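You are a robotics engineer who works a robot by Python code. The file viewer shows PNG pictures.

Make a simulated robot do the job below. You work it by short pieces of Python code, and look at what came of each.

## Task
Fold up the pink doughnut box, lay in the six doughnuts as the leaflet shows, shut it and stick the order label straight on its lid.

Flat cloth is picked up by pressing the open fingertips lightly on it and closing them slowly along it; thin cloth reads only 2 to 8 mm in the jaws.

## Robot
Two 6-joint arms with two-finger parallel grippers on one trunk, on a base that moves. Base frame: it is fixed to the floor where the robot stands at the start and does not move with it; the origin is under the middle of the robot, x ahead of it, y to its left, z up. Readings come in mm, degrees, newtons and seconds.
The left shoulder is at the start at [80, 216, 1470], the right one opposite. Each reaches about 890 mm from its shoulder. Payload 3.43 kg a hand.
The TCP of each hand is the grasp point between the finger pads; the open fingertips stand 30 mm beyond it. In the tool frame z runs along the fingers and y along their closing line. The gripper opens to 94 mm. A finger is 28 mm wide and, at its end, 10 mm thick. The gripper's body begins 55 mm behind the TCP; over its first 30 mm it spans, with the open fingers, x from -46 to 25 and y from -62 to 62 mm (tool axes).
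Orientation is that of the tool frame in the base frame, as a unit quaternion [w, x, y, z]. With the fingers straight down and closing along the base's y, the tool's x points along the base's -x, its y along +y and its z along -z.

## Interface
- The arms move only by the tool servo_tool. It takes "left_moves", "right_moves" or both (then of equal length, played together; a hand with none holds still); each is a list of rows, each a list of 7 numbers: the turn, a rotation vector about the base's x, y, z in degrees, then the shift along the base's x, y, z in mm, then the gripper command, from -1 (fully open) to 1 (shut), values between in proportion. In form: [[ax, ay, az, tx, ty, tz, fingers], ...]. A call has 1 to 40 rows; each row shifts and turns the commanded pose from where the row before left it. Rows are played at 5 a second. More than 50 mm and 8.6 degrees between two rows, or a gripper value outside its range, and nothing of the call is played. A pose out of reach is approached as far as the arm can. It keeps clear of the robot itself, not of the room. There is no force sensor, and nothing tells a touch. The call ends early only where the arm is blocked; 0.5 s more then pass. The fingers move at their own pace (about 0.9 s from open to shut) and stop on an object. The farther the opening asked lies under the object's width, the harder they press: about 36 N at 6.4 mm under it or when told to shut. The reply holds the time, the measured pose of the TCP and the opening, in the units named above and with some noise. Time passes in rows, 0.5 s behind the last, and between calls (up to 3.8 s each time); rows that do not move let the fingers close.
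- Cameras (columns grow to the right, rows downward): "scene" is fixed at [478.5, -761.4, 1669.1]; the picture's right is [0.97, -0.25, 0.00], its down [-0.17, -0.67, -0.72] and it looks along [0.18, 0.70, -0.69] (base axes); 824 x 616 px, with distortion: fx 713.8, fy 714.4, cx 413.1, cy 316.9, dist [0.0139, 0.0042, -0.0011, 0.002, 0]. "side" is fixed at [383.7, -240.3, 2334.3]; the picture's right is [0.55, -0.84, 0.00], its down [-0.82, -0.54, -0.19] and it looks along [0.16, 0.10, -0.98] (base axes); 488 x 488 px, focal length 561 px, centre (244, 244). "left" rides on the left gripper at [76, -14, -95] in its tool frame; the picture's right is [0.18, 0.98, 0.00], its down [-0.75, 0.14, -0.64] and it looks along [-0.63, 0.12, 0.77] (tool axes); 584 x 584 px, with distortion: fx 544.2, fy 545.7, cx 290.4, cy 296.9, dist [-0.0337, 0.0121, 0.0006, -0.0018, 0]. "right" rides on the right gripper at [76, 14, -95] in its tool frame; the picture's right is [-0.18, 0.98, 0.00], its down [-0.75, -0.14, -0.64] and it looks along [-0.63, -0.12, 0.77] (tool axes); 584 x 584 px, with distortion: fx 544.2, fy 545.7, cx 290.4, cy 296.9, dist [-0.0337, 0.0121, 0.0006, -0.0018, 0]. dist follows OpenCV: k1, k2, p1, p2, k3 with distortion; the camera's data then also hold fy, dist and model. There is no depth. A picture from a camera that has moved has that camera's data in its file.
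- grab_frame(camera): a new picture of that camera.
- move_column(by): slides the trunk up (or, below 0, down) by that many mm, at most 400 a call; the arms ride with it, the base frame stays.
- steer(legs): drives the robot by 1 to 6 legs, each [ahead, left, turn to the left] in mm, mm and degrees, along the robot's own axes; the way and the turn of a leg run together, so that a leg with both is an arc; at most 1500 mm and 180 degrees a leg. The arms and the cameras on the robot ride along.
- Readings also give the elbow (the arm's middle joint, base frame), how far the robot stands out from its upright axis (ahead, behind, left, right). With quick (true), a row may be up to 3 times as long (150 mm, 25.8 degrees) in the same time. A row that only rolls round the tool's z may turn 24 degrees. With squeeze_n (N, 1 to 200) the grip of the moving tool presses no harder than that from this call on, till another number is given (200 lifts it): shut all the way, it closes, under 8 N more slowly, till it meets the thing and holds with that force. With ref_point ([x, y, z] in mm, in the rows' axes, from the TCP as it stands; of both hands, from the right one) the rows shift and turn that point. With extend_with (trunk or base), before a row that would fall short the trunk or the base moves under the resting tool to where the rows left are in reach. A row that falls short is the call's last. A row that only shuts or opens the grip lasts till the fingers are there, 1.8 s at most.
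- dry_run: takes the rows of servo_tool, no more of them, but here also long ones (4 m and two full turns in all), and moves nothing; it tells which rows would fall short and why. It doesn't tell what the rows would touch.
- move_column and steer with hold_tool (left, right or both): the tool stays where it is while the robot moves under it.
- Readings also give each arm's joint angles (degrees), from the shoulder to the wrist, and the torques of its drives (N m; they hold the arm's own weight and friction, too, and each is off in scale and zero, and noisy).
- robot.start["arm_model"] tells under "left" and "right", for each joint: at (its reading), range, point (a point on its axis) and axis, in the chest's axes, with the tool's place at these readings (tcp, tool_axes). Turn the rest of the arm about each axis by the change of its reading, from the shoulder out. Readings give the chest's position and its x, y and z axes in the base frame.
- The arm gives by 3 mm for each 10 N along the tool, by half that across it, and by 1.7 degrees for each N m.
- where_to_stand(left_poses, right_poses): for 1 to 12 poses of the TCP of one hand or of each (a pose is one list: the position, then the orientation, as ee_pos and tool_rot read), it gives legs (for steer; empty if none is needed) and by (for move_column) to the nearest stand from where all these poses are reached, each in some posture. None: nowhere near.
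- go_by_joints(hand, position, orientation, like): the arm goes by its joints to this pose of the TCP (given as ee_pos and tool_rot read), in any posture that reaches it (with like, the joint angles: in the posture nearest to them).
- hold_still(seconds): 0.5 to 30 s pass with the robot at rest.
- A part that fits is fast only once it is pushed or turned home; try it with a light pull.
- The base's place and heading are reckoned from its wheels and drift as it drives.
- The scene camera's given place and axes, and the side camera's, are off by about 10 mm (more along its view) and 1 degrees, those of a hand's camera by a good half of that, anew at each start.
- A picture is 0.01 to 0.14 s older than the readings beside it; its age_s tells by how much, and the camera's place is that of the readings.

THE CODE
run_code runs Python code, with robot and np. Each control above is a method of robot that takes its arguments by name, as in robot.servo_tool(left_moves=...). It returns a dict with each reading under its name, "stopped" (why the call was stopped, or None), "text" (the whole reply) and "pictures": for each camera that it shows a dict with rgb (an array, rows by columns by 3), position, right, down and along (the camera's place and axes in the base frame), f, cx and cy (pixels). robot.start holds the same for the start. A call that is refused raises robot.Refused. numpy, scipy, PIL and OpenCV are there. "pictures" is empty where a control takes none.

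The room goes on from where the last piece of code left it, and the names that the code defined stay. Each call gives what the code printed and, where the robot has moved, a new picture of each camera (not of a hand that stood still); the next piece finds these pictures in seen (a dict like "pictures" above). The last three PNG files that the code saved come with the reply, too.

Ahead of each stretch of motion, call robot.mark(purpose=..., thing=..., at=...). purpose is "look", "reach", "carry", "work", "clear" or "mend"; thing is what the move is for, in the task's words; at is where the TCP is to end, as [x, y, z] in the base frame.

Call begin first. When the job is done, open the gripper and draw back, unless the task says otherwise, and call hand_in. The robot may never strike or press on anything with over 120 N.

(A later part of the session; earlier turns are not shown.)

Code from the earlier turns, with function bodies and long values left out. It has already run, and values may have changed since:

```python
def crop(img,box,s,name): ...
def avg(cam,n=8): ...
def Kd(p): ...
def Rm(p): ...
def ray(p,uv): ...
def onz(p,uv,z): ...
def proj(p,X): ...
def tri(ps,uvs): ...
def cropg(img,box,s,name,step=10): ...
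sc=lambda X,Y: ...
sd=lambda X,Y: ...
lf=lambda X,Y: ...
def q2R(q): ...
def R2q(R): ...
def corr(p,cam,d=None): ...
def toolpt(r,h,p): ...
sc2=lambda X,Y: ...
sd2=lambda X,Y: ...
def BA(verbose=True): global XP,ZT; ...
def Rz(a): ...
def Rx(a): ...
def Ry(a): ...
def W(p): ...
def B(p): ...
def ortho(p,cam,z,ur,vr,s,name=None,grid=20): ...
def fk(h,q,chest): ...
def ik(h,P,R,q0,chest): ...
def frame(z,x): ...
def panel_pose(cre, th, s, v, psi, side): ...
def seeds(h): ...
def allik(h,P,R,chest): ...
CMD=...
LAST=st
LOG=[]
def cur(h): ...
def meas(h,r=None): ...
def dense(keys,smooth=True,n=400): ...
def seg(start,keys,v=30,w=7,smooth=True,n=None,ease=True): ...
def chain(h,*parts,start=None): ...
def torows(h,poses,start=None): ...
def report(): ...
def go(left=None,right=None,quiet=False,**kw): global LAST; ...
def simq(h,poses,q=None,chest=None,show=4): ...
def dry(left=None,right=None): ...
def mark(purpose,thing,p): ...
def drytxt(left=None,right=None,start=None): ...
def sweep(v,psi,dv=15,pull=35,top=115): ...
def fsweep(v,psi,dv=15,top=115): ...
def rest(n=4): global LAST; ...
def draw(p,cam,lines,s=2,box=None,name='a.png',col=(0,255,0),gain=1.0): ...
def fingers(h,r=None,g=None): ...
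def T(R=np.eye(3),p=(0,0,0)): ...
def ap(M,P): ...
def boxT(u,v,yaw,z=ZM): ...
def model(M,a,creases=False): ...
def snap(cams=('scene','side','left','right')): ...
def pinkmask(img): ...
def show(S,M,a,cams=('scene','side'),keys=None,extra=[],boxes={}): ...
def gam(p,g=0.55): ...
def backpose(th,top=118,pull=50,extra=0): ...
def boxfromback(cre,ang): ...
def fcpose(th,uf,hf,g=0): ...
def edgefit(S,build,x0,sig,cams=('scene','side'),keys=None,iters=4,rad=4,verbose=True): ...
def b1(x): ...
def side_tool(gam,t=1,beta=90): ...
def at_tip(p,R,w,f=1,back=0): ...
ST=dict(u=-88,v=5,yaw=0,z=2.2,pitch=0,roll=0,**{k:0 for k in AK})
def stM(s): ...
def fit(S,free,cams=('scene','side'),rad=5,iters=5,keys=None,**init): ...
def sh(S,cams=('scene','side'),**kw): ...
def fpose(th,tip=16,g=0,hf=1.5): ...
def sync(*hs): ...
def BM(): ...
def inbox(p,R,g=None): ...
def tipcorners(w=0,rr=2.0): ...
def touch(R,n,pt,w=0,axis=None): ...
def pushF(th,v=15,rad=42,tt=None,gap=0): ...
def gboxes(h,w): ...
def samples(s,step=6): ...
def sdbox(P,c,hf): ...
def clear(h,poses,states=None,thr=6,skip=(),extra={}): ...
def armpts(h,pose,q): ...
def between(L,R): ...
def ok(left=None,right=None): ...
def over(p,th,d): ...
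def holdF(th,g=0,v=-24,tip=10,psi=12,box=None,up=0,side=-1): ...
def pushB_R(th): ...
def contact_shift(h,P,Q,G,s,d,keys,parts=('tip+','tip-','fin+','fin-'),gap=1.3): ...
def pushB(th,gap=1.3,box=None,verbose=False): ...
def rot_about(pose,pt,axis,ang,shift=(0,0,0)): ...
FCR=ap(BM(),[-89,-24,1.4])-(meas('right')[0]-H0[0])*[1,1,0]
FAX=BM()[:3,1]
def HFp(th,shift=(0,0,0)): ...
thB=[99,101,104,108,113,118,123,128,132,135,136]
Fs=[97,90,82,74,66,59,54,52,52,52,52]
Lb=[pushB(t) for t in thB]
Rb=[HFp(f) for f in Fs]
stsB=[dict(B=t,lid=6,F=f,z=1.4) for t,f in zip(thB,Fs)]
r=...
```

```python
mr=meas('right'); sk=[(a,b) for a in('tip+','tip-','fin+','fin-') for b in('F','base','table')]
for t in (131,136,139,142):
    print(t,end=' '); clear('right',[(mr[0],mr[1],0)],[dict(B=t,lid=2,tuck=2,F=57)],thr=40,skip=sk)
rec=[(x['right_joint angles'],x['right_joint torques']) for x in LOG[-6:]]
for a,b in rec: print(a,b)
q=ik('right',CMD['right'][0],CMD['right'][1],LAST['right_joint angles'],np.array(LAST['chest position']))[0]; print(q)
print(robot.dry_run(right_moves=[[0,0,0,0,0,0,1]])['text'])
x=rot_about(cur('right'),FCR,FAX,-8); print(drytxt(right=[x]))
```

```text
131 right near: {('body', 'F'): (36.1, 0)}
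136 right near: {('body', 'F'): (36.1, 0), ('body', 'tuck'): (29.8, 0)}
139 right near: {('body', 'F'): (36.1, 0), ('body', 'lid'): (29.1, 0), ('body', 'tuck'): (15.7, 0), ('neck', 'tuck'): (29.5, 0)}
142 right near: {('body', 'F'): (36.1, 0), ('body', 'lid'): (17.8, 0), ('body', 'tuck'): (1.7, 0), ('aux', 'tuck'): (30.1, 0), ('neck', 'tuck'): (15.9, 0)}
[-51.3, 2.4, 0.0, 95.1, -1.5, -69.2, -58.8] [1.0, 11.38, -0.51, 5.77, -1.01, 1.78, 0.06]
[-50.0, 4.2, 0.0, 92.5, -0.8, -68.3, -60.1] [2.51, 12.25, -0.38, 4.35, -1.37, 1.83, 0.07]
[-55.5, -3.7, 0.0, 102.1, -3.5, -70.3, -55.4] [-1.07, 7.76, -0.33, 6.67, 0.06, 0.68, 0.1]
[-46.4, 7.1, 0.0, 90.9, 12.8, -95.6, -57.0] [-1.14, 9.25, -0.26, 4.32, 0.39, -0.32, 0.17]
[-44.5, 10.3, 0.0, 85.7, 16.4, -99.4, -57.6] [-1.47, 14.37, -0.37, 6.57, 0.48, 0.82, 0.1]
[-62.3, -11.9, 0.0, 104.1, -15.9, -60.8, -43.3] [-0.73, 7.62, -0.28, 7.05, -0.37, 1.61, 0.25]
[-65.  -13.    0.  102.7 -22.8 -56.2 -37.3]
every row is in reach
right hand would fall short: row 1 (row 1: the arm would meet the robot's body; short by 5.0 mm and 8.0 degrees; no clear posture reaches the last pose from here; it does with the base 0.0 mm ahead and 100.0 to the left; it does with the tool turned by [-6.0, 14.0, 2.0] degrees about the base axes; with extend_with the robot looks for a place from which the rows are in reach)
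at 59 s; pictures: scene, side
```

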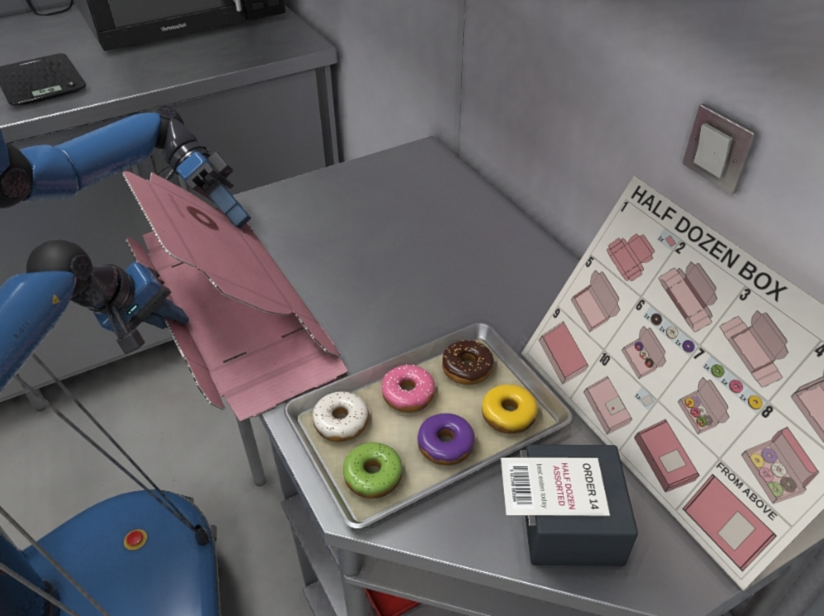

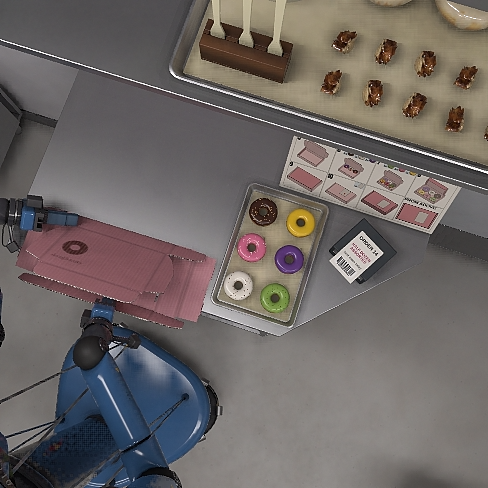

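```python
sync('right'); H0=cur('right'); FCR=ap(BM(),[-89,-24,1.4]); FAX=BM()[:3,1]
def HFp(th,shift=(0,0,0)): return rot_about(H0,FCR,FAX,th-57,shift)
Lb=[pushB(t) for t in (140,143,145,145)]
mark('work','doughnut box back wall',Lb[-1][0])
r=go(left=Lb); Spk=snap(('scene','side'))
fit(Spk,'u v yaw B lid',F=57,B=136,lid=2,tuck=3,rad=5,keys=['B','lid','tuck','wL','wR','iL','iR','F','eFR'])
BX=(-105,7.6,0.3)
Lr=chain('left',([pushB(t) for t in (138,128,116,104,92)],dict(v=10,w=7)),([(pushB(92)[0]+[10,3,-4],pushB(88)[1],0),(pushB(92)[0]+[26,12,-10],pushB(88)[1],0)],dict(v=8)))
Rr=[HFp(np.interp(i,[3,9],[57,75])) for i in range(len(Lr))]
clear('left',Lr[-1:],[dict(B=66,lid=-2)],thr=10)
if ok(Lr,Rr):
    r=go(left=Lr,right=Rr); S=snap(('scene','side'))
    fit(S,'u v yaw B lid',F=75,B=72,lid=0,rad=7,keys=['B','lid','tuck','wL','wR','iL','iR','eBR']); sh(S)
```

```text
left at [-52.5 152.2  61.7] err [ 1.4 -0.1  4.2] rot err [-0.2 -0.1  0.4] g 0.2 q [46.5, 0.5, 0.0, 82.0, 62.4, -99.9, -47.1] tq [-0.94, 3.48, -0.92, 3.67, 0.14, -1.76, -0.07]
right at [-218.2  -17.5   35.1] err [-0.  -0.1 -0.2] rot err [ 0.2 -0.3  0.2] g 6.9 q [-62.4, -12.0, 0.0, 104.0, -16.0, -60.4, -43.3] tq [-0.19, 8.62, -0.26, 6.96, -0.74, 1.91, 0.37]
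t 60.1 chest [-0.1, -0.8, 1469.4] stopped None
fit [-105.8, 8.8, 1.0, 133.9, 4.9] sd [0.1, 0.2, 0.1, 0.9, 1.1] n 277 med 0.34
{'u': -105.8, 'v': 8.8, 'yaw': 1.0, 'B': 133.9, 'lid': 4.9}
left near: {('tip+', 'B'): (9.4, 0), ('tip-', 'B'): (9.3, 0), ('tip+', 'eBL'): (9.6, 0), ('tip-', 'eBL'): (9.8, 0), ('tip+', 'lid'): (9.9, 0), ('tip-', 'lid'): (7.8, 0), ('body', 'wL'): (5.6, 0), ('tip+', 'wL'): (9.0, 0), ('fin+', 'wL'): (8.9, 0), ('tip-', 'wL'): (6.4, 0), ('fin-', 'wL'): (4.0, 0)}
left at [ 29.8 165.1  58.2] err [ 1.6 -0.1  1.8] rot err [ 0.1 -0.3  0. ] g 0.2 q [38.0, 29.2, 0.0, 42.5, 51.3, -106.6, -14.1] tq [-0.06, 17.52, -0.98, 4.69, 0.73, -0.5, -0.16]
right at [-205.4  -14.5   41.3] err [1.1 2.8 0.4] rot err [ 0.1 -0.9 -0.1] g 6.8 q [-53.9, -4.0, 0.0, 102.0, 0.2, -78.3, -53.5] tq [-0.98, 7.05, -0.46, 4.93, 0.14, 0.25, 0.28]
t 63.6 chest [0.2, -0.3, 1469.4] stopped None
fit [-104.8, 9.2, 0.8, 65.8, 0.4] sd [0.2, 0.2, 0.0, 0.5, 0.6] n 271 med 0.22
{'u': -104.8, 'v': 9.2, 'yaw': 0.8, 'B': 65.8, 'lid': 0.4}
at 64 s; pictures: scene, right, left, side, a.png, b.png
```

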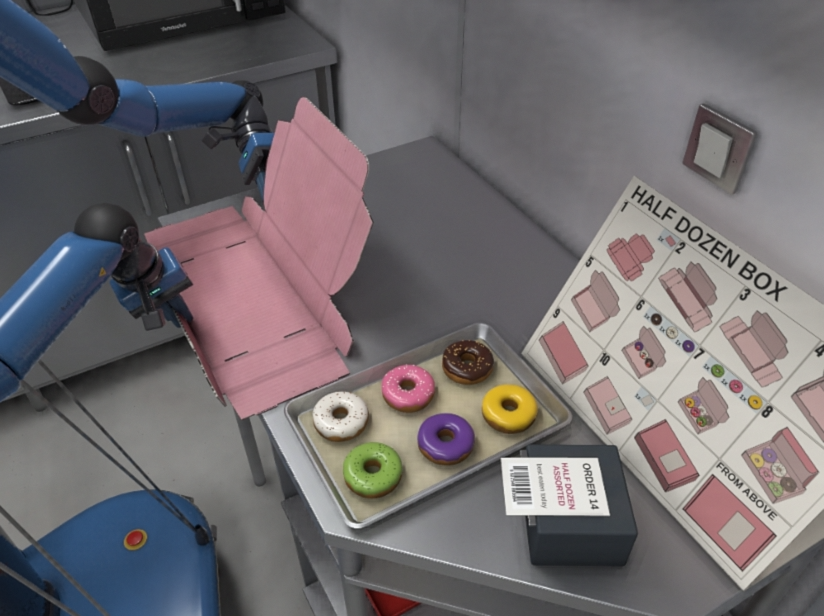

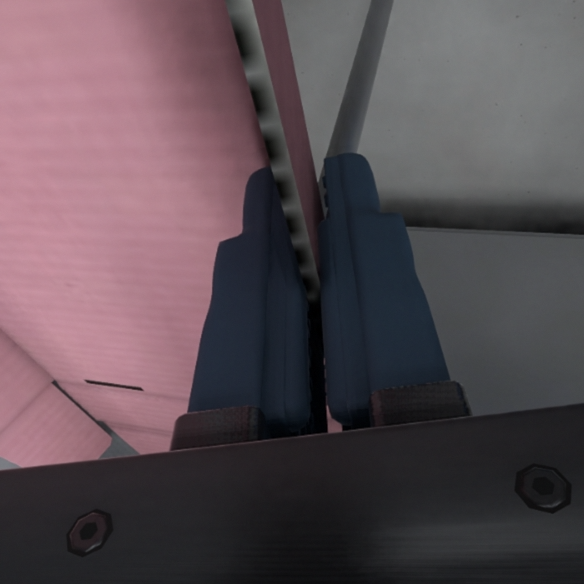

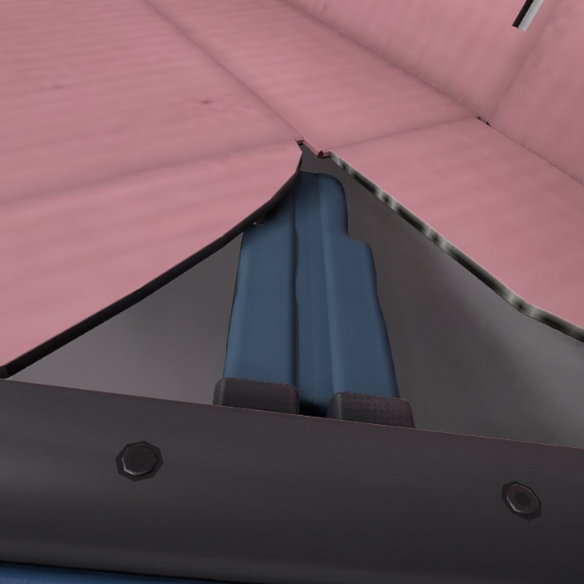

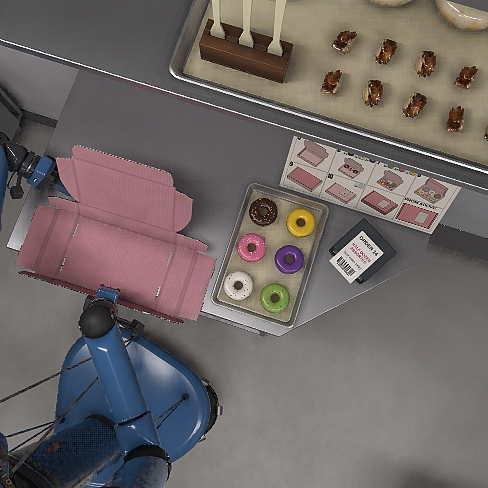

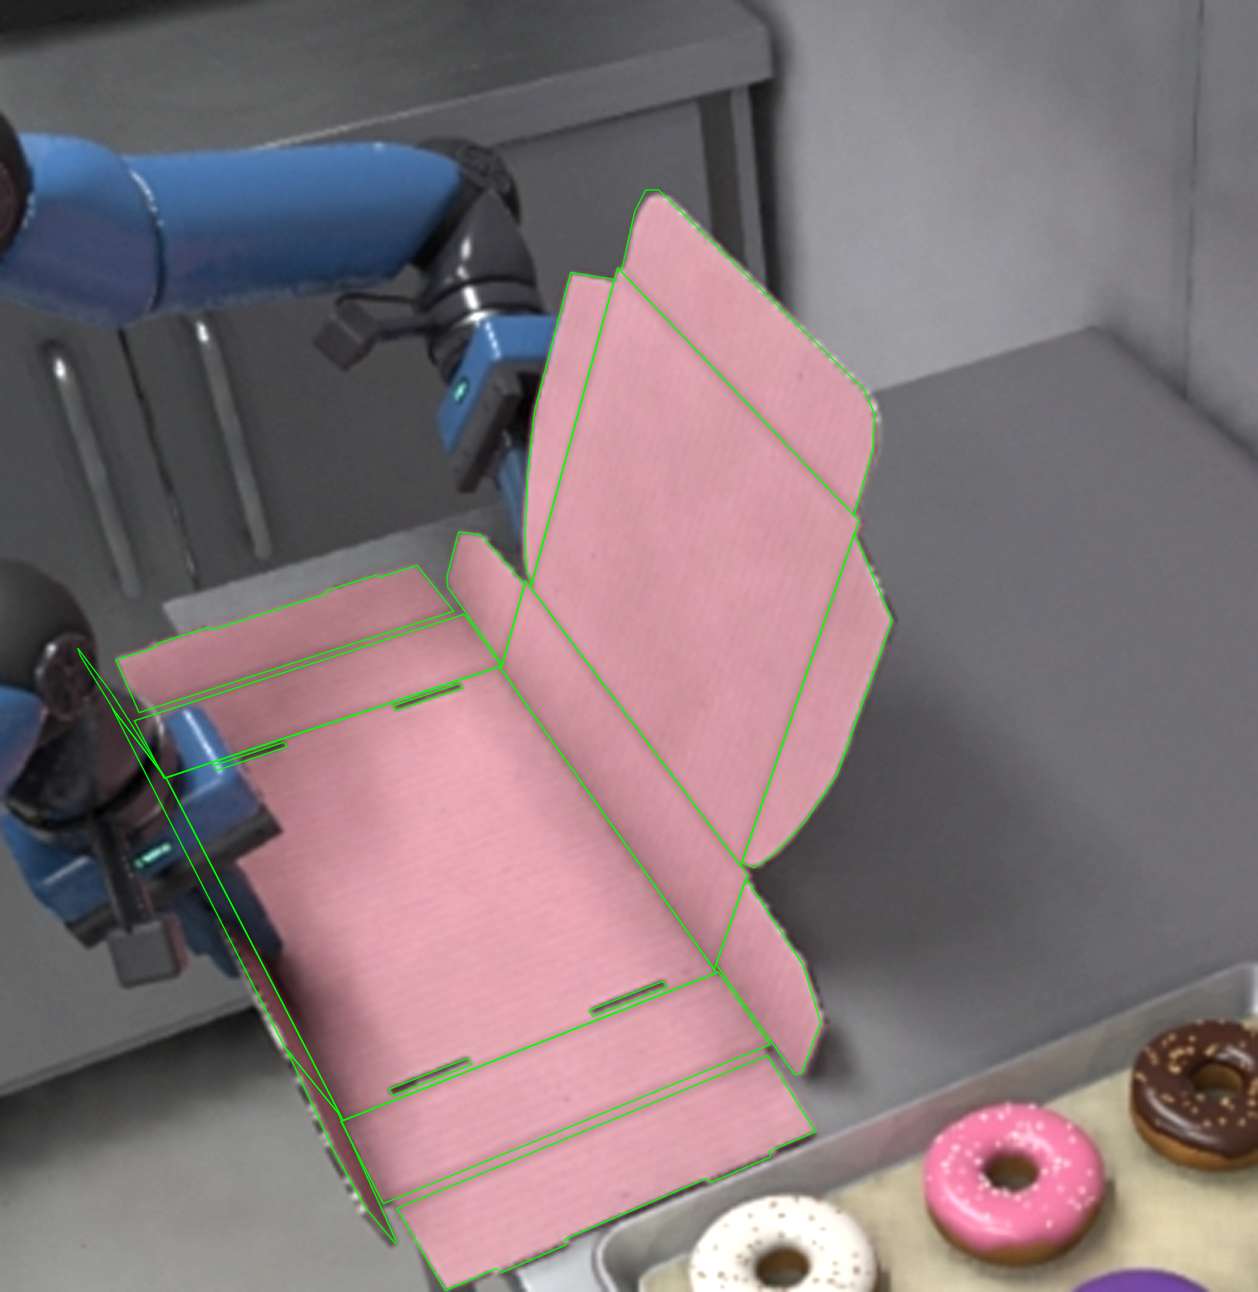

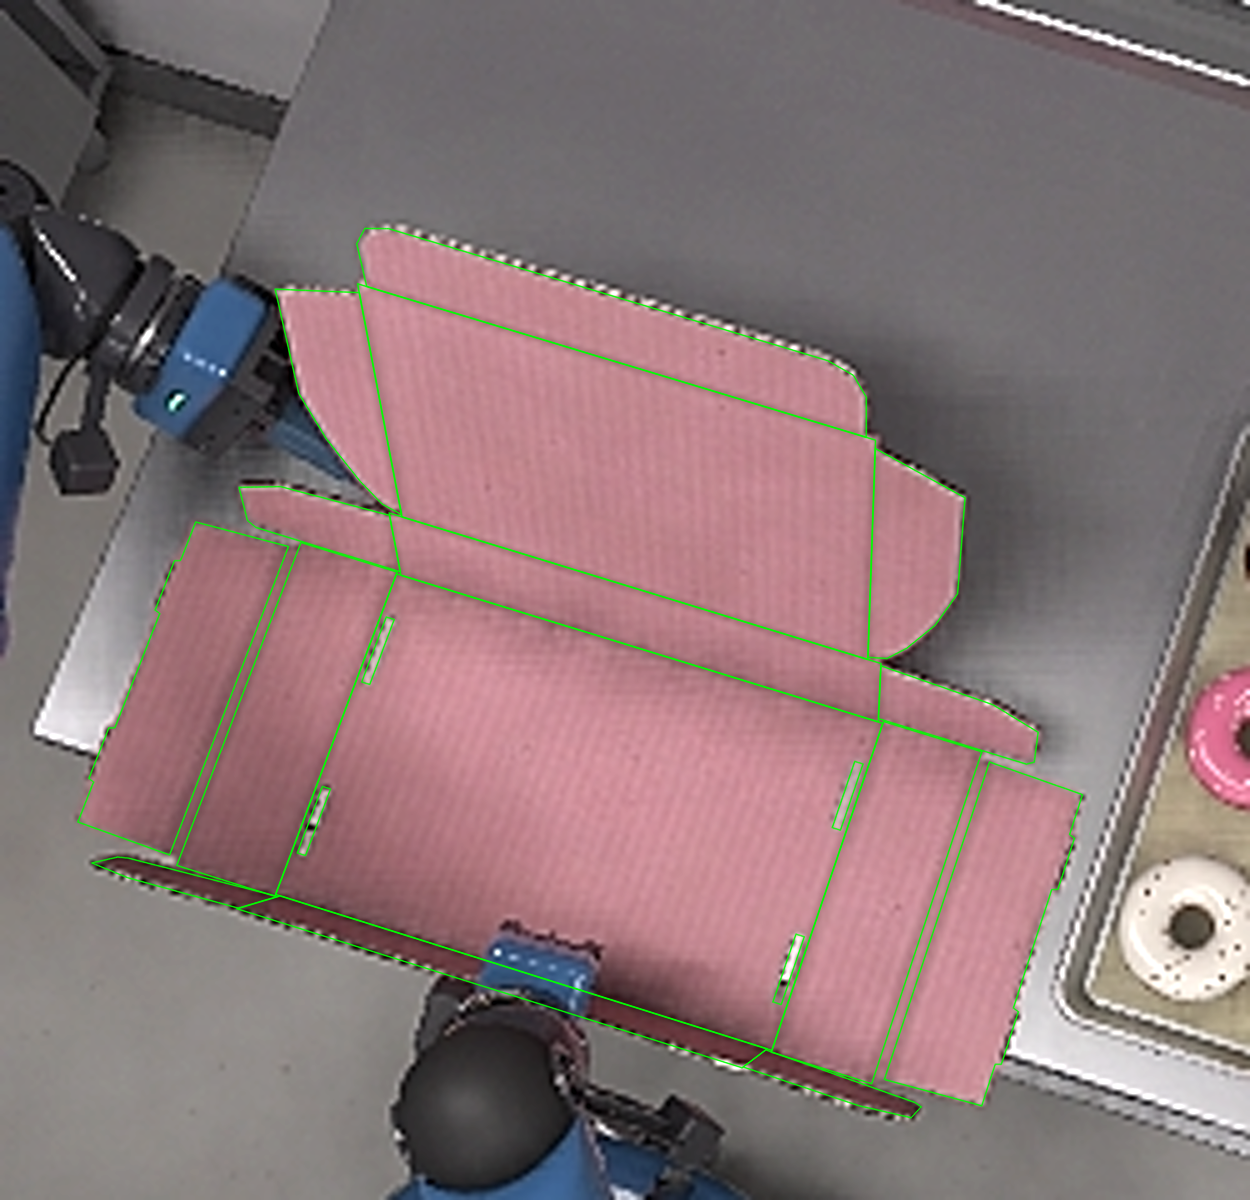

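```python
import time
S=snap()
from PIL import Image
Image.fromarray(S['scene']['rgb']).resize((1648,1232),Image.LANCZOS).save('sc.png')
Image.fromarray(np.hstack([S['left']['rgb'],S['right']['rgb']])).save('hands.png')
Image.fromarray(S['side']['rgb']).resize((1220,1220),Image.LANCZOS).save('sd.png')
```

```text
at 64 s; pictures: sc.png, hands.png, sd.png
```

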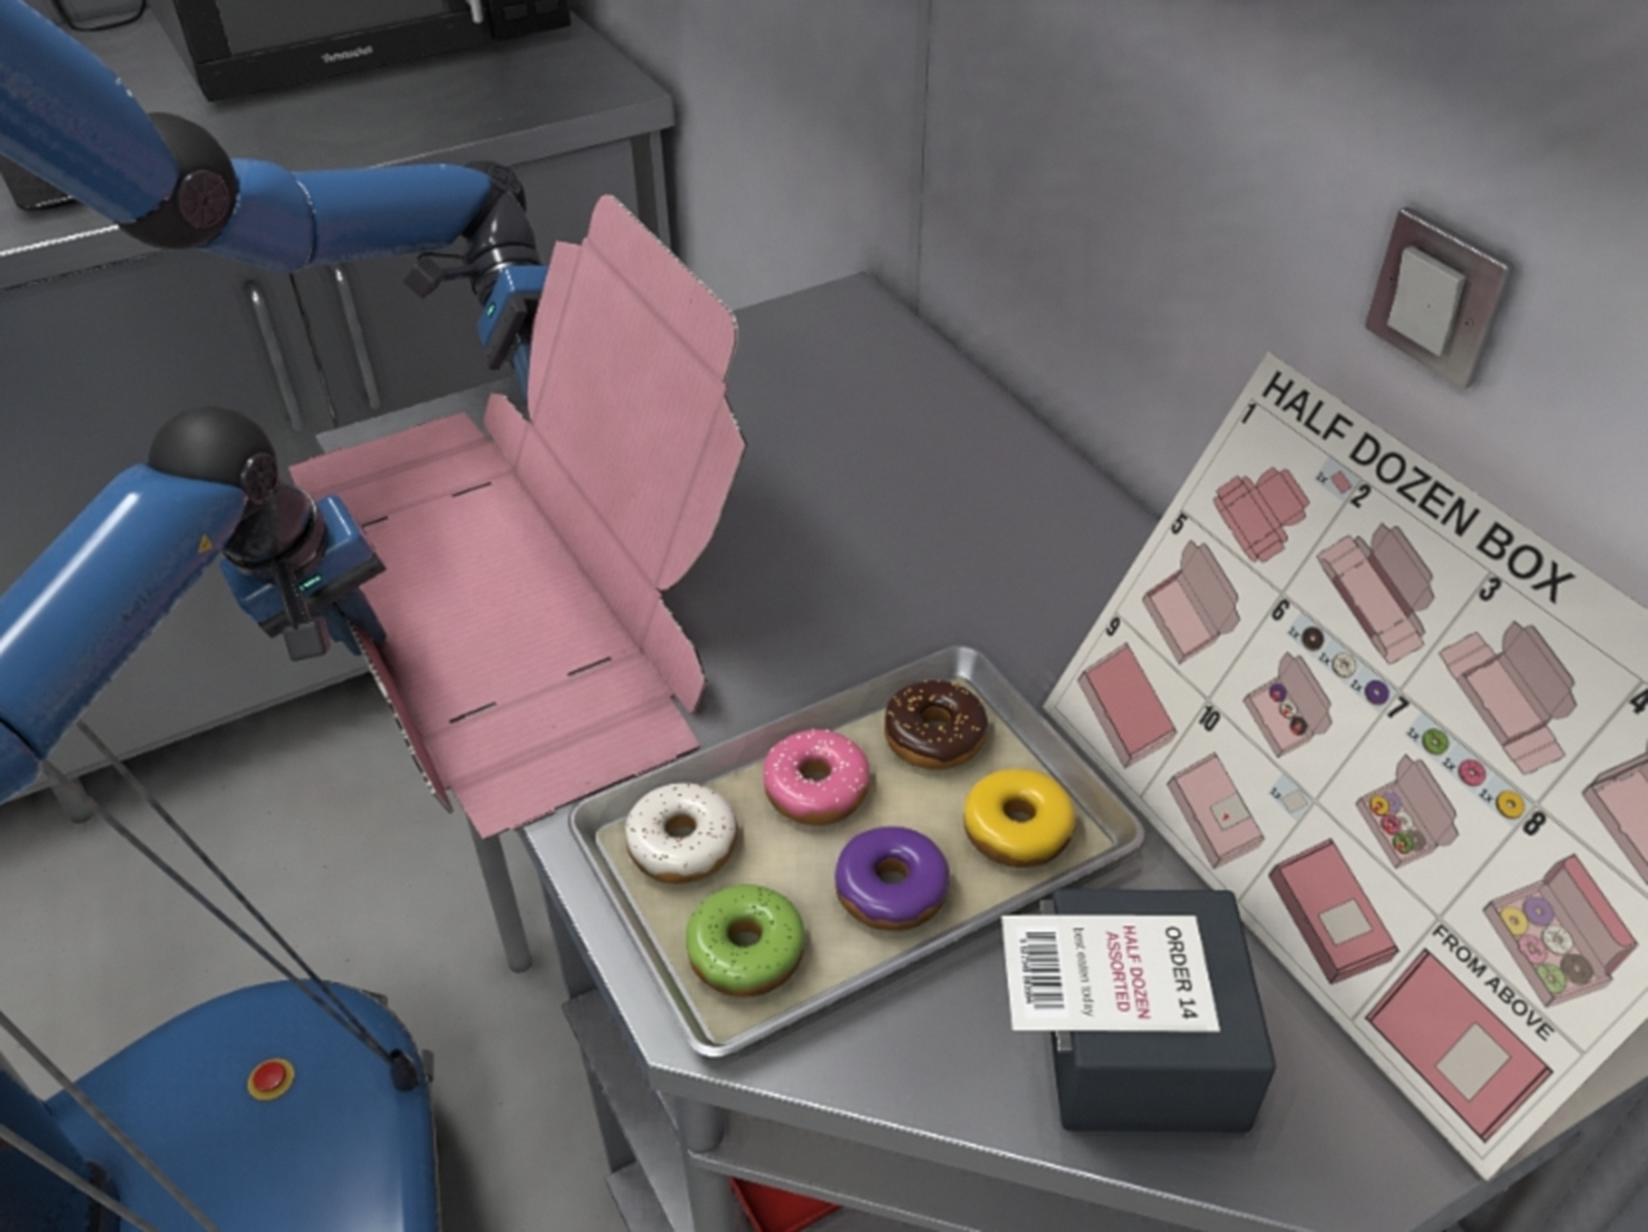

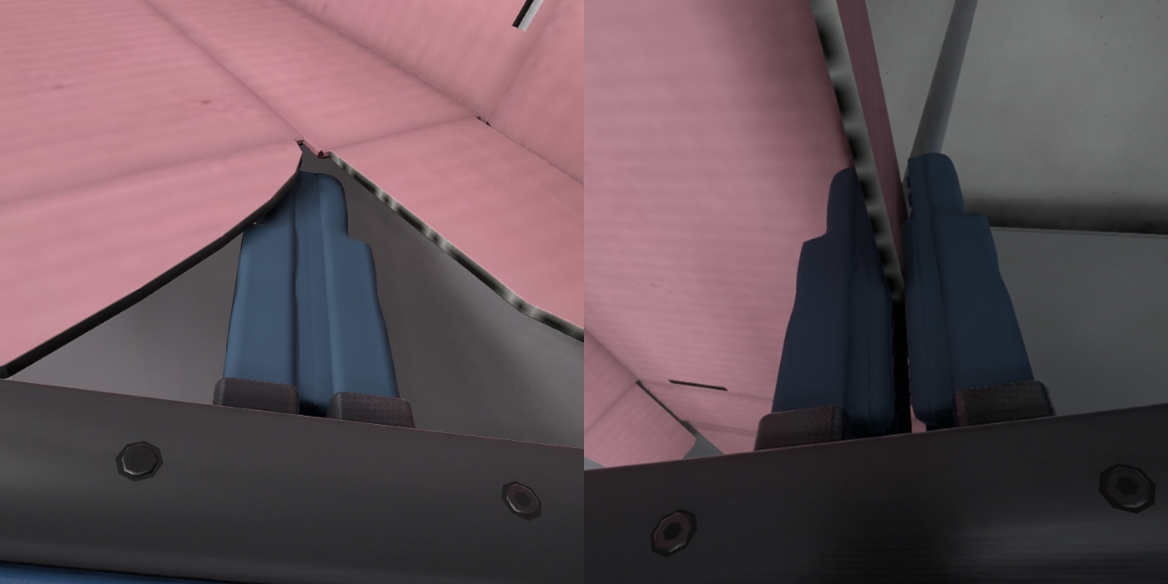

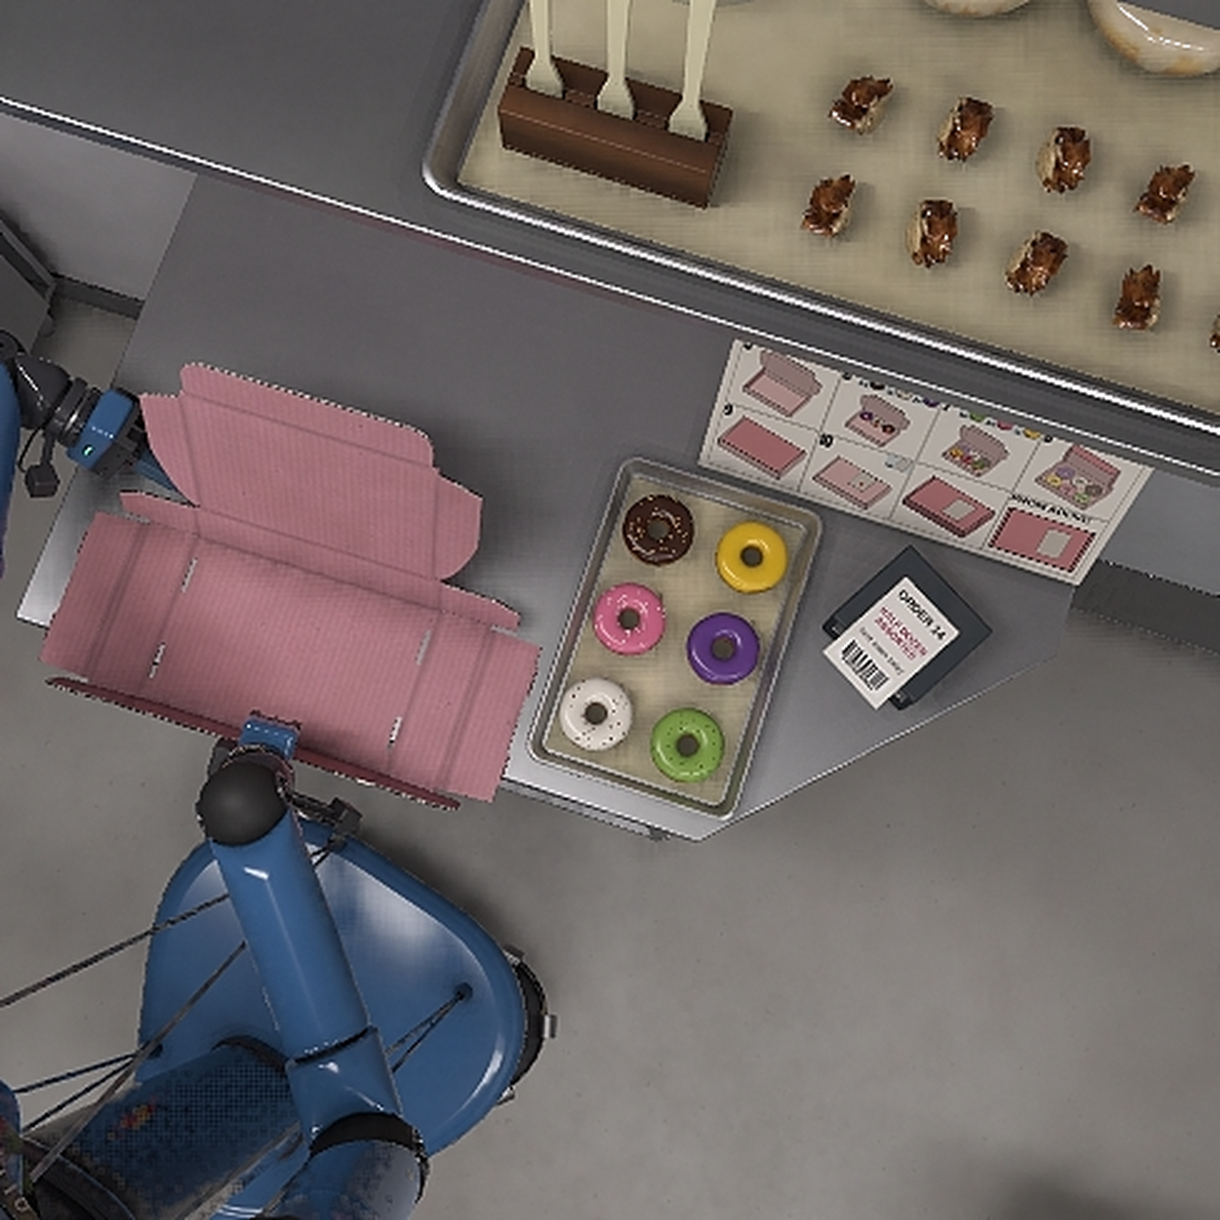

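```python
report()
```

```text
left at [ 29.8 165.1  58.2] err [ 1.6 -0.1  1.8] rot err [ 0.1 -0.3  0. ] g 0.2 q [38.0, 29.2, 0.0, 42.5, 51.3, -106.6, -14.1] tq [-0.06, 17.52, -0.98, 4.69, 0.73, -0.5, -0.16]
right at [-205.4  -14.5   41.3] err [1.1 2.8 0.4] rot err [ 0.1 -0.9 -0.1] g 6.8 q [-53.9, -4.0, 0.0, 102.0, 0.2, -78.3, -53.5] tq [-0.98, 7.05, -0.46, 4.93, 0.14, 0.25, 0.28]
t 63.6 chest [0.2, -0.3, 1469.4] stopped None
at 64 s; pictures: none, as the robot has not moved
```

```python
def earM(nm,e,s=None):
    a=s or ST; sg=1 if nm[1]=='B' else -1; t=1 if nm[2]=='L' else -1
    return stM(a)@T(p=(sg*89,0,0))@T(Ry(-sg*a[nm[1]]))@T(p=(0,t*132.5,0))@T(Rx(t*e)),sg,t
def ear_pose(h,nm,e,R,r=55,s=27,gap=1.3,st=None):
    a=dict(st or ST); a[nm]=e; Me,sg,t=earM(nm,e,a)
    pt=ap(Me,[sg*s,t*r,0]); R=BM()[:3,:3]@R
    P,X=contact_shift(h,pt-R@np.array([0,0,26.]),R,0,a,Me[:3,2],[nm],gap=gap)
    loc=(X-Me[:3,3])@Me[:3,:3]
    return (P,R,0),loc
sync('left')
ks=[];
for e,gm,be in[(0,50,74),(20,48,75),(45,45,77),(70,42,81),(90,40,85),(110,38,89),(130,36,92),(152,35,95)]:
    k,loc=ear_pose('left','eBL',e,side_tool(gm,1,be)); ks.append(k); print(e,k[0],loc)
print(cur('left'))
```

```text
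0 [ 13.6 218.3  35.4] [47. 60. -0.]
20 [ -4.9 220.3  44.3] [29.  51.2 -0. ]
45 [-27.2 213.1  55.3] [29.  58.8 -0. ]
70 [-46.7 193.4  64.9] [27.5 65.1 -0. ]
90 [-55.5 170.6  69.2] [30.1 56.5  0. ]
110 [-58.3 153.6  70.6] [35.  47.8  0. ]
130 [-55.5 135.   69.5] [35.9 53.1 -0. ]
152 [-44.3 116.2  64.3] [35.1 57.2  0. ]
(array([ 29.8, 165.1,  58.2]), array([[-1. , -0.2, -0.1],
       [-0. ,  0.5, -0.9],
       [ 0.3, -0.8, -0.5]]), np.float64(0.0))
at 64 s; pictures: none, as the robot has not moved
```

```python
ks=[];ES=[(0,50,70,36),(20,48,73,32),(45,45,77,28),(70,42,81,26),(90,40,85,25),(110,38,89,25),(130,36,92,25),(152,35,95,25)]
for e,gm,be,s_ in ES:
    k,loc=ear_pose('left','eBL',e,side_tool(gm,1,be),s=s_); ks.append(k); print(e,k[0],loc)
c0=cur('left')
pre=(ks[0][0]+[9,-6,2],ks[0][1],0)
mid=(c0[0]+[3,22,-4],None,0)
L1=chain('left',([mid,pre]+ks,dict(v=22,w=6)))
# ear angle along the path
def ear_track(h,L,nm,rest=0,lo=0):
    out=[]; e=lo
    for P,Q,G in L:
        gb=gboxes(h,G)
        for _ in range(200):
            a=dict(ST); a[nm]=e; X=samples(a)[nm]; Y=(X-P)@Q
            d=min(sdbox(Y,np.array(gb[n][0]),np.array(gb[n][1])).min() for n in('tip+','tip-','fin+','fin-'))
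            if d>1.0: break
            e+=2
        out.append(e)
    return out
print(len(L1))
rel=[(ks[-1][0]+[-25,25,3],side_tool(37,1,97),0),(np.array([-120,200,88.]),side_tool(40,1,100),0)]
L2=chain('left',(rel,dict(v=30,w=6)),start=L1[-1])
es=np.interp(np.arange(len(L1)),[0,4,len(L1)-1],[0,0,152])
clear('left',L1,[{'eBL':e} for e in es],skip=[(n,'eBL') for n in('tip+','tip-','fin+','fin-')])
clear('left',L2,[{'eBL':90}]*len(L2))
simq('left',L1+L2); between(L1+L2,[cur('right')])
for x in L1: print(x[0])
```

```text
0 [ 16.4 218.3  44.1] [47.4 54.3 -0. ]
20 [ -2.3 220.4  48.8] [34.9 50.4 -0. ]
45 [-26.7 213.1  56.2] [29.  58.8 -0. ]
70 [-47.1 193.4  64. ] [25.2 65.1 -0. ]
90 [-56.4 170.6  67.4] [31.7 45.7  0. ]
110 [-59.  153.3  68.7] [33.9 48.2  0. ]
130 [-56.3 135.   67.7] [33.6 52.8 -0. ]
152 [-45.3 116.3  62.5] [33.9 59.7  0. ]
13
left near: {}
left near: {('fin+', 'eBL'): (-8.2, 0), ('tip+', 'eBL'): (-2.1, 1), ('tip-', 'eBL'): (-4.7, 2), ('fin-', 'eBL'): (-5.2, 1)}
   0 [ 31.6 175.8  56.4] [  39.    31.5    0.    38.2   50.3 -105.9  -16.4] 0.0 elbow [-202.   238.4  299.8]
   4 [  0.4 220.3  47.9] [  42.1   26.4    0.    51.4   38.7 -111.2  -14.9] 0.0 elbow [-230.7  237.   281.4]
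   8 [-55.5 174.2  67. ] [  38.8    6.1    0.    88.6   37.9 -112.4  -11.4] 0.0 elbow [-334.9  179.2  233.2]
   12 [-45.3 116.3  62.5] [ 29.1  -0.6   0.   97.8  35.6 -99.3  -9.4] 0.0 elbow [-372.   157.   226.8]
   16 [-103.8  179.5   77.9] [  45.3   -6.1    0.   104.5   39.7 -108.7  -23.6] 0.0 elbow [-405.2  148.4  225.3]
   18 [-120.  200.   88.] [  50.6   -6.5    0.   106.2   40.7 -112.8  -27.1] 0.0 elbow [-407.4  146.7  225.3]
left rows 19 worst margin (np.float64(0.3), 6, array([  42.1,   14.7,    0. ,   74. ,   38. , -114.7,  -13.2])) err 0.0 max step 13.8
between hands (133, 12)
[ 31.6 175.8  56.4]
[ 32.6 192.6  52.7]
[ 29.4 204.5  48.8]
[ 19.6 217.   44.5]
[  0.4 220.3  47.9]
[-18.5 216.8  53.5]
[-35.2 207.4  59.3]
[-47.6 192.5  64.2]
[-55.5 174.2  67. ]
[-59.  154.5  68.7]
[-56.2 134.6  67.6]
[-49.5 121.6  64.5]
[-45.3 116.3  62.5]
at 64 s; pictures: none, as the robot has not moved
```

```python
ks=[];ES=[(0,46,70,36),(20,43,73,32),(45,39,77,28),(70,37,81,26),(90,36,85,25),(110,35,89,25),(130,34,92,25),(152,33,95,25)]
for e,gm,be,s_ in ES:
    k,loc=ear_pose('left','eBL',e,side_tool(gm,1,be),s=s_); ks.append(k)
pre=(ks[0][0]+[9,-5,2],ks[0][1],0)
L1=chain('left',([mid,pre]+ks,dict(v=20,w=6)),('wait',dict(n=1)))
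rel=[(ks[-1][0]+[-25,25,3],side_tool(33,1,97),0),(np.array([-120,190,90.]),side_tool(33,1,100),0)]
L2=chain('left',(rel,dict(v=28,w=6)),start=L1[-1])
es=np.interp(np.arange(len(L1)),[0,4,len(L1)-2],[0,0,152])
clear('left',L1,[{'eBL':e} for e in es],skip=[(n,'eBL') for n in('tip+','tip-','fin+','fin-')])
simq('left',L1+L2,show=0)
if ok(left=L1+L2):
    mark('work','back-left ear of the doughnut box',L1[-1][0])
    go(left=L1); S1=snap(('scene','side','left'))
    mark('reach','front-left ear of the doughnut box',L2[-1][0])
    go(left=L2); S=snap()
    a=dict(ST); ST['eBL']=150; sh(S1,cams=('side',)); ST['eBL']=90
    Image.fromarray(np.hstack([S1['left']['rgb'],S['left']['rgb']])).save('hands.png')
```

```text
left near: {}
left rows 21 worst margin (np.float64(0.4), 7, array([  39.7,   12.7,    0. ,   79.8,   33.6, -114.6,  -11.7])) err 0.0 max step 13.5
left at [-47.4 116.7  61.3] err [-1.9  1.1 -1.8] rot err [-0.5  0.1  0.3] g 0.2 q [28.5, -1.1, 0.0, 98.8, 34.2, -99.1, -8.6] tq [-0.29, 9.08, -0.95, 5.64, 0.66, 0.11, -0.13]
right at [-205.7  -14.7   41.3] err [0.8 2.5 0.4] rot err [ 0.1 -0.7 -0.4] g 6.8 q [-54.0, -4.0, 0.0, 102.0, 0.1, -78.4, -53.2] tq [-1.06, 7.7, -0.28, 5.68, 0.22, 0.5, 0.09]
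t 66.9 chest [0.0, -0.4, 1469.4] stopped None
left at [-121.4  191.    90.1] err [-1.4  1.   0.1] rot err [-0.3  0.4  0.4] g 0.2 q [46.5, -9.2, 0.0, 111.9, 35.4, -110.0, -23.6] tq [0.19, 6.2, -0.93, 5.88, 0.48, -0.13, -0.15]
right at [-205.8  -14.8   41.2] err [0.7 2.5 0.3] rot err [ 0.1 -0.7 -0.4] g 6.8 q [-54.0, -4.0, 0.0, 102.0, 0.1, -78.4, -53.2] tq [-1.26, 7.41, -0.44, 5.5, 0.15, 0.42, 0.12]
t 68.6 chest [0.0, -0.5, 1469.4] stopped None
at 69 s; pictures: scene, left, side, a.png, hands.png
```

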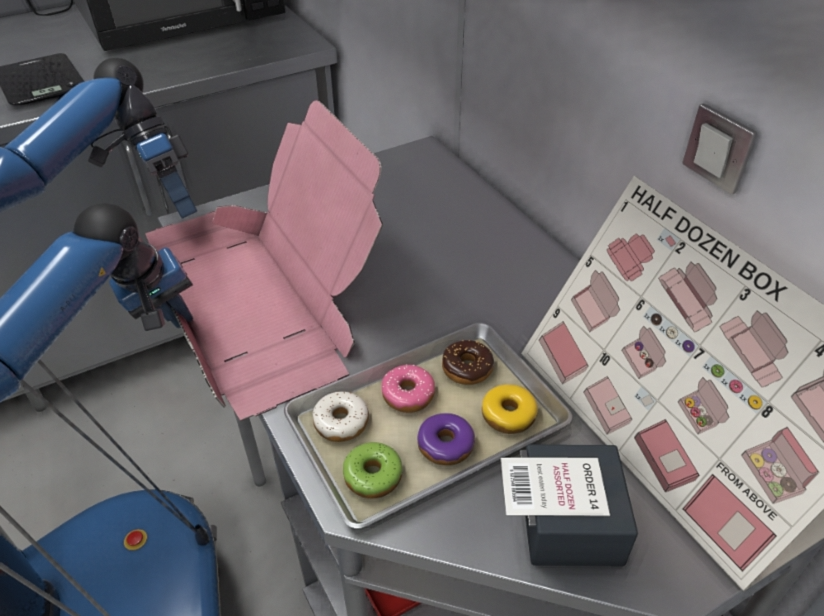

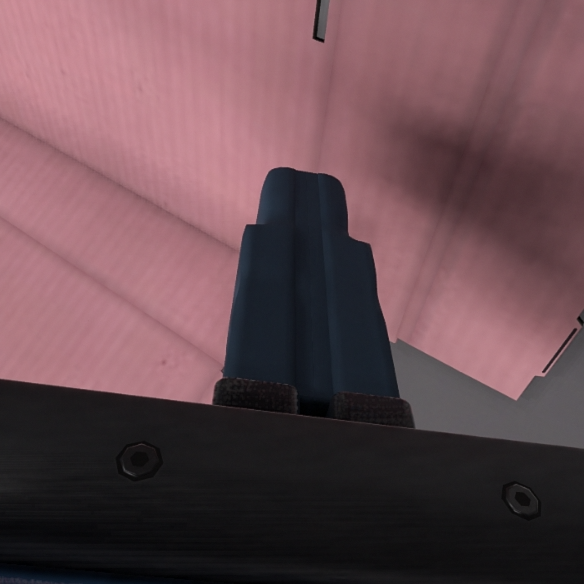

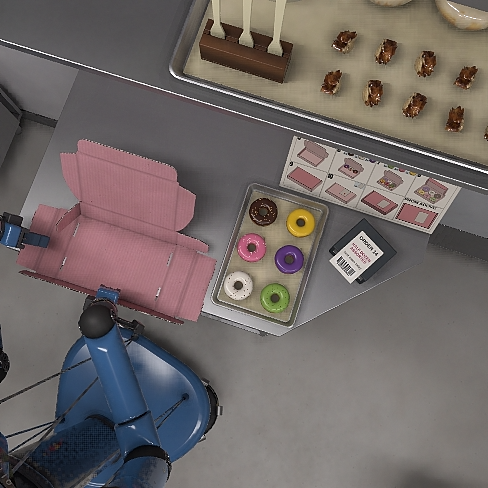

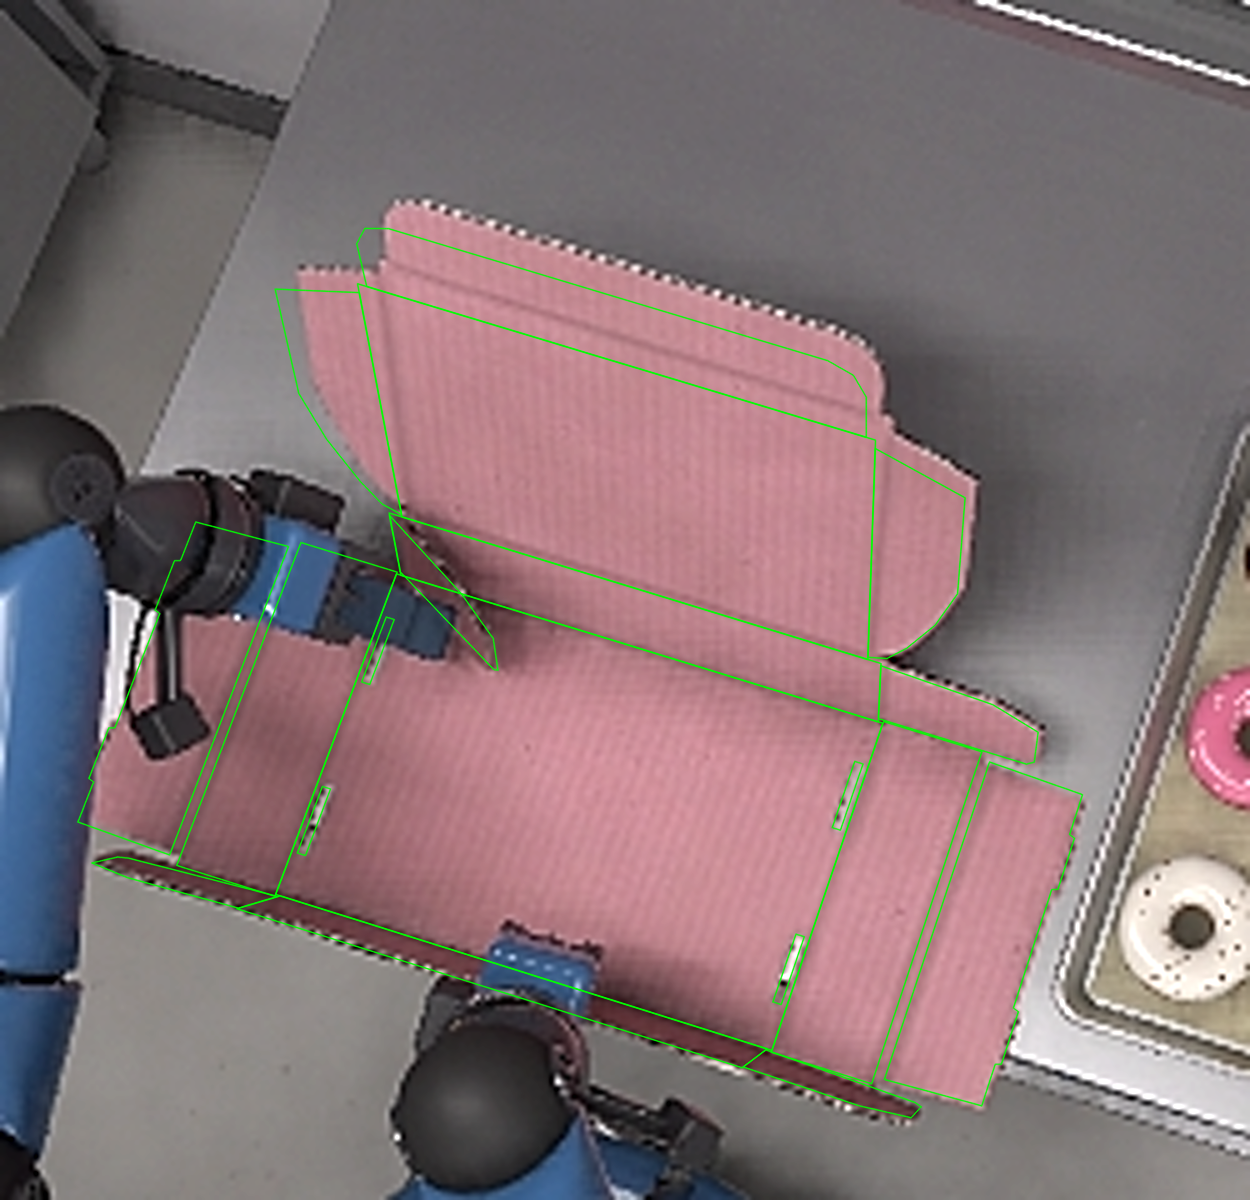

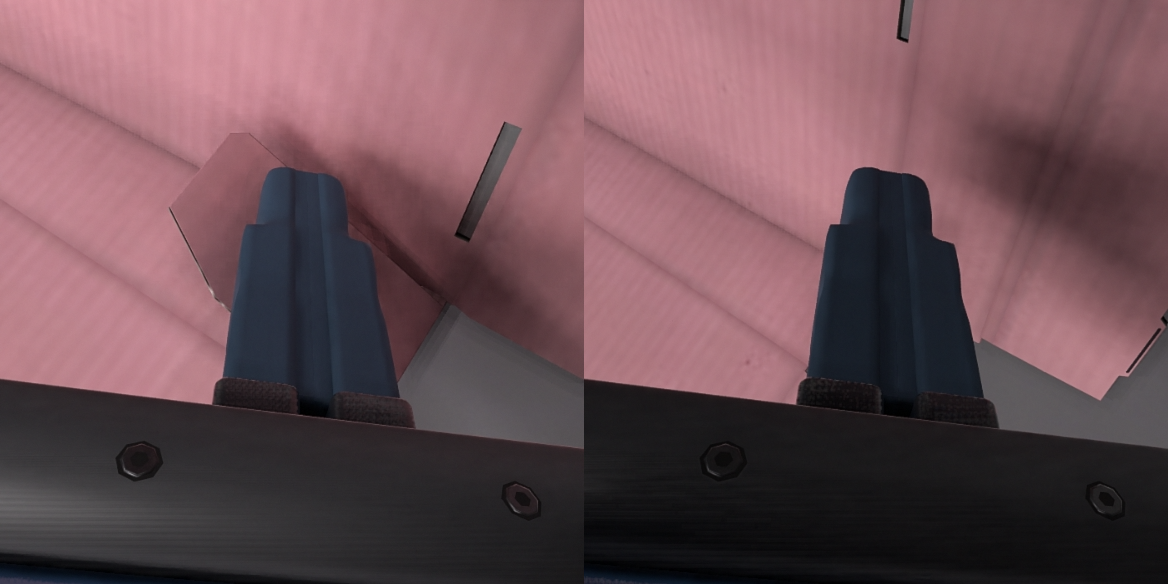

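```python
S={'scene':avg('scene',4),'side':avg('side',4),'left':S['left']}
fit(S,'u v yaw B lid',keys=['lid','tuck','wL','wR','iR','sR','eBR','iL'],rad=4)
ST['eBL']=65
def lines(keys=None,s=None):
    s=s or ST; m=model(stM(s),s); return [v for k,v in m.items() if keys is None or k in keys]
Ls=[]
for e in(55,65,75,85):
    a=dict(ST);a['eBL']=e; Ls+=lines(['eBL'],a)
a1=draw(S['scene'],'scene',Ls,s=7,box=(170,180,300,280),name=None)
a2=draw(S['scene'],'scene',[],s=7,box=(170,180,300,280),name=None)
Image.fromarray(np.hstack([a1,a2])).save('a.png')
a1=draw(S['side'],'side',Ls,s=11,box=(20,185,100,255),name=None)
a2=draw(S['side'],'side',[],s=11,box=(20,185,100,255),name=None)
Image.fromarray(np.hstack([a1,a2])).save('b.png')
```

```text
fit [-104.6, 8.1, 0.4, 60.3, 10.5] sd [0.2, 0.2, 0.0, 0.6, 0.8] n 188 med 0.24
{'u': -104.6, 'v': 8.1, 'yaw': 0.4, 'B': 60.3, 'lid': 10.5}
at 69 s; pictures: a.png, b.png
```

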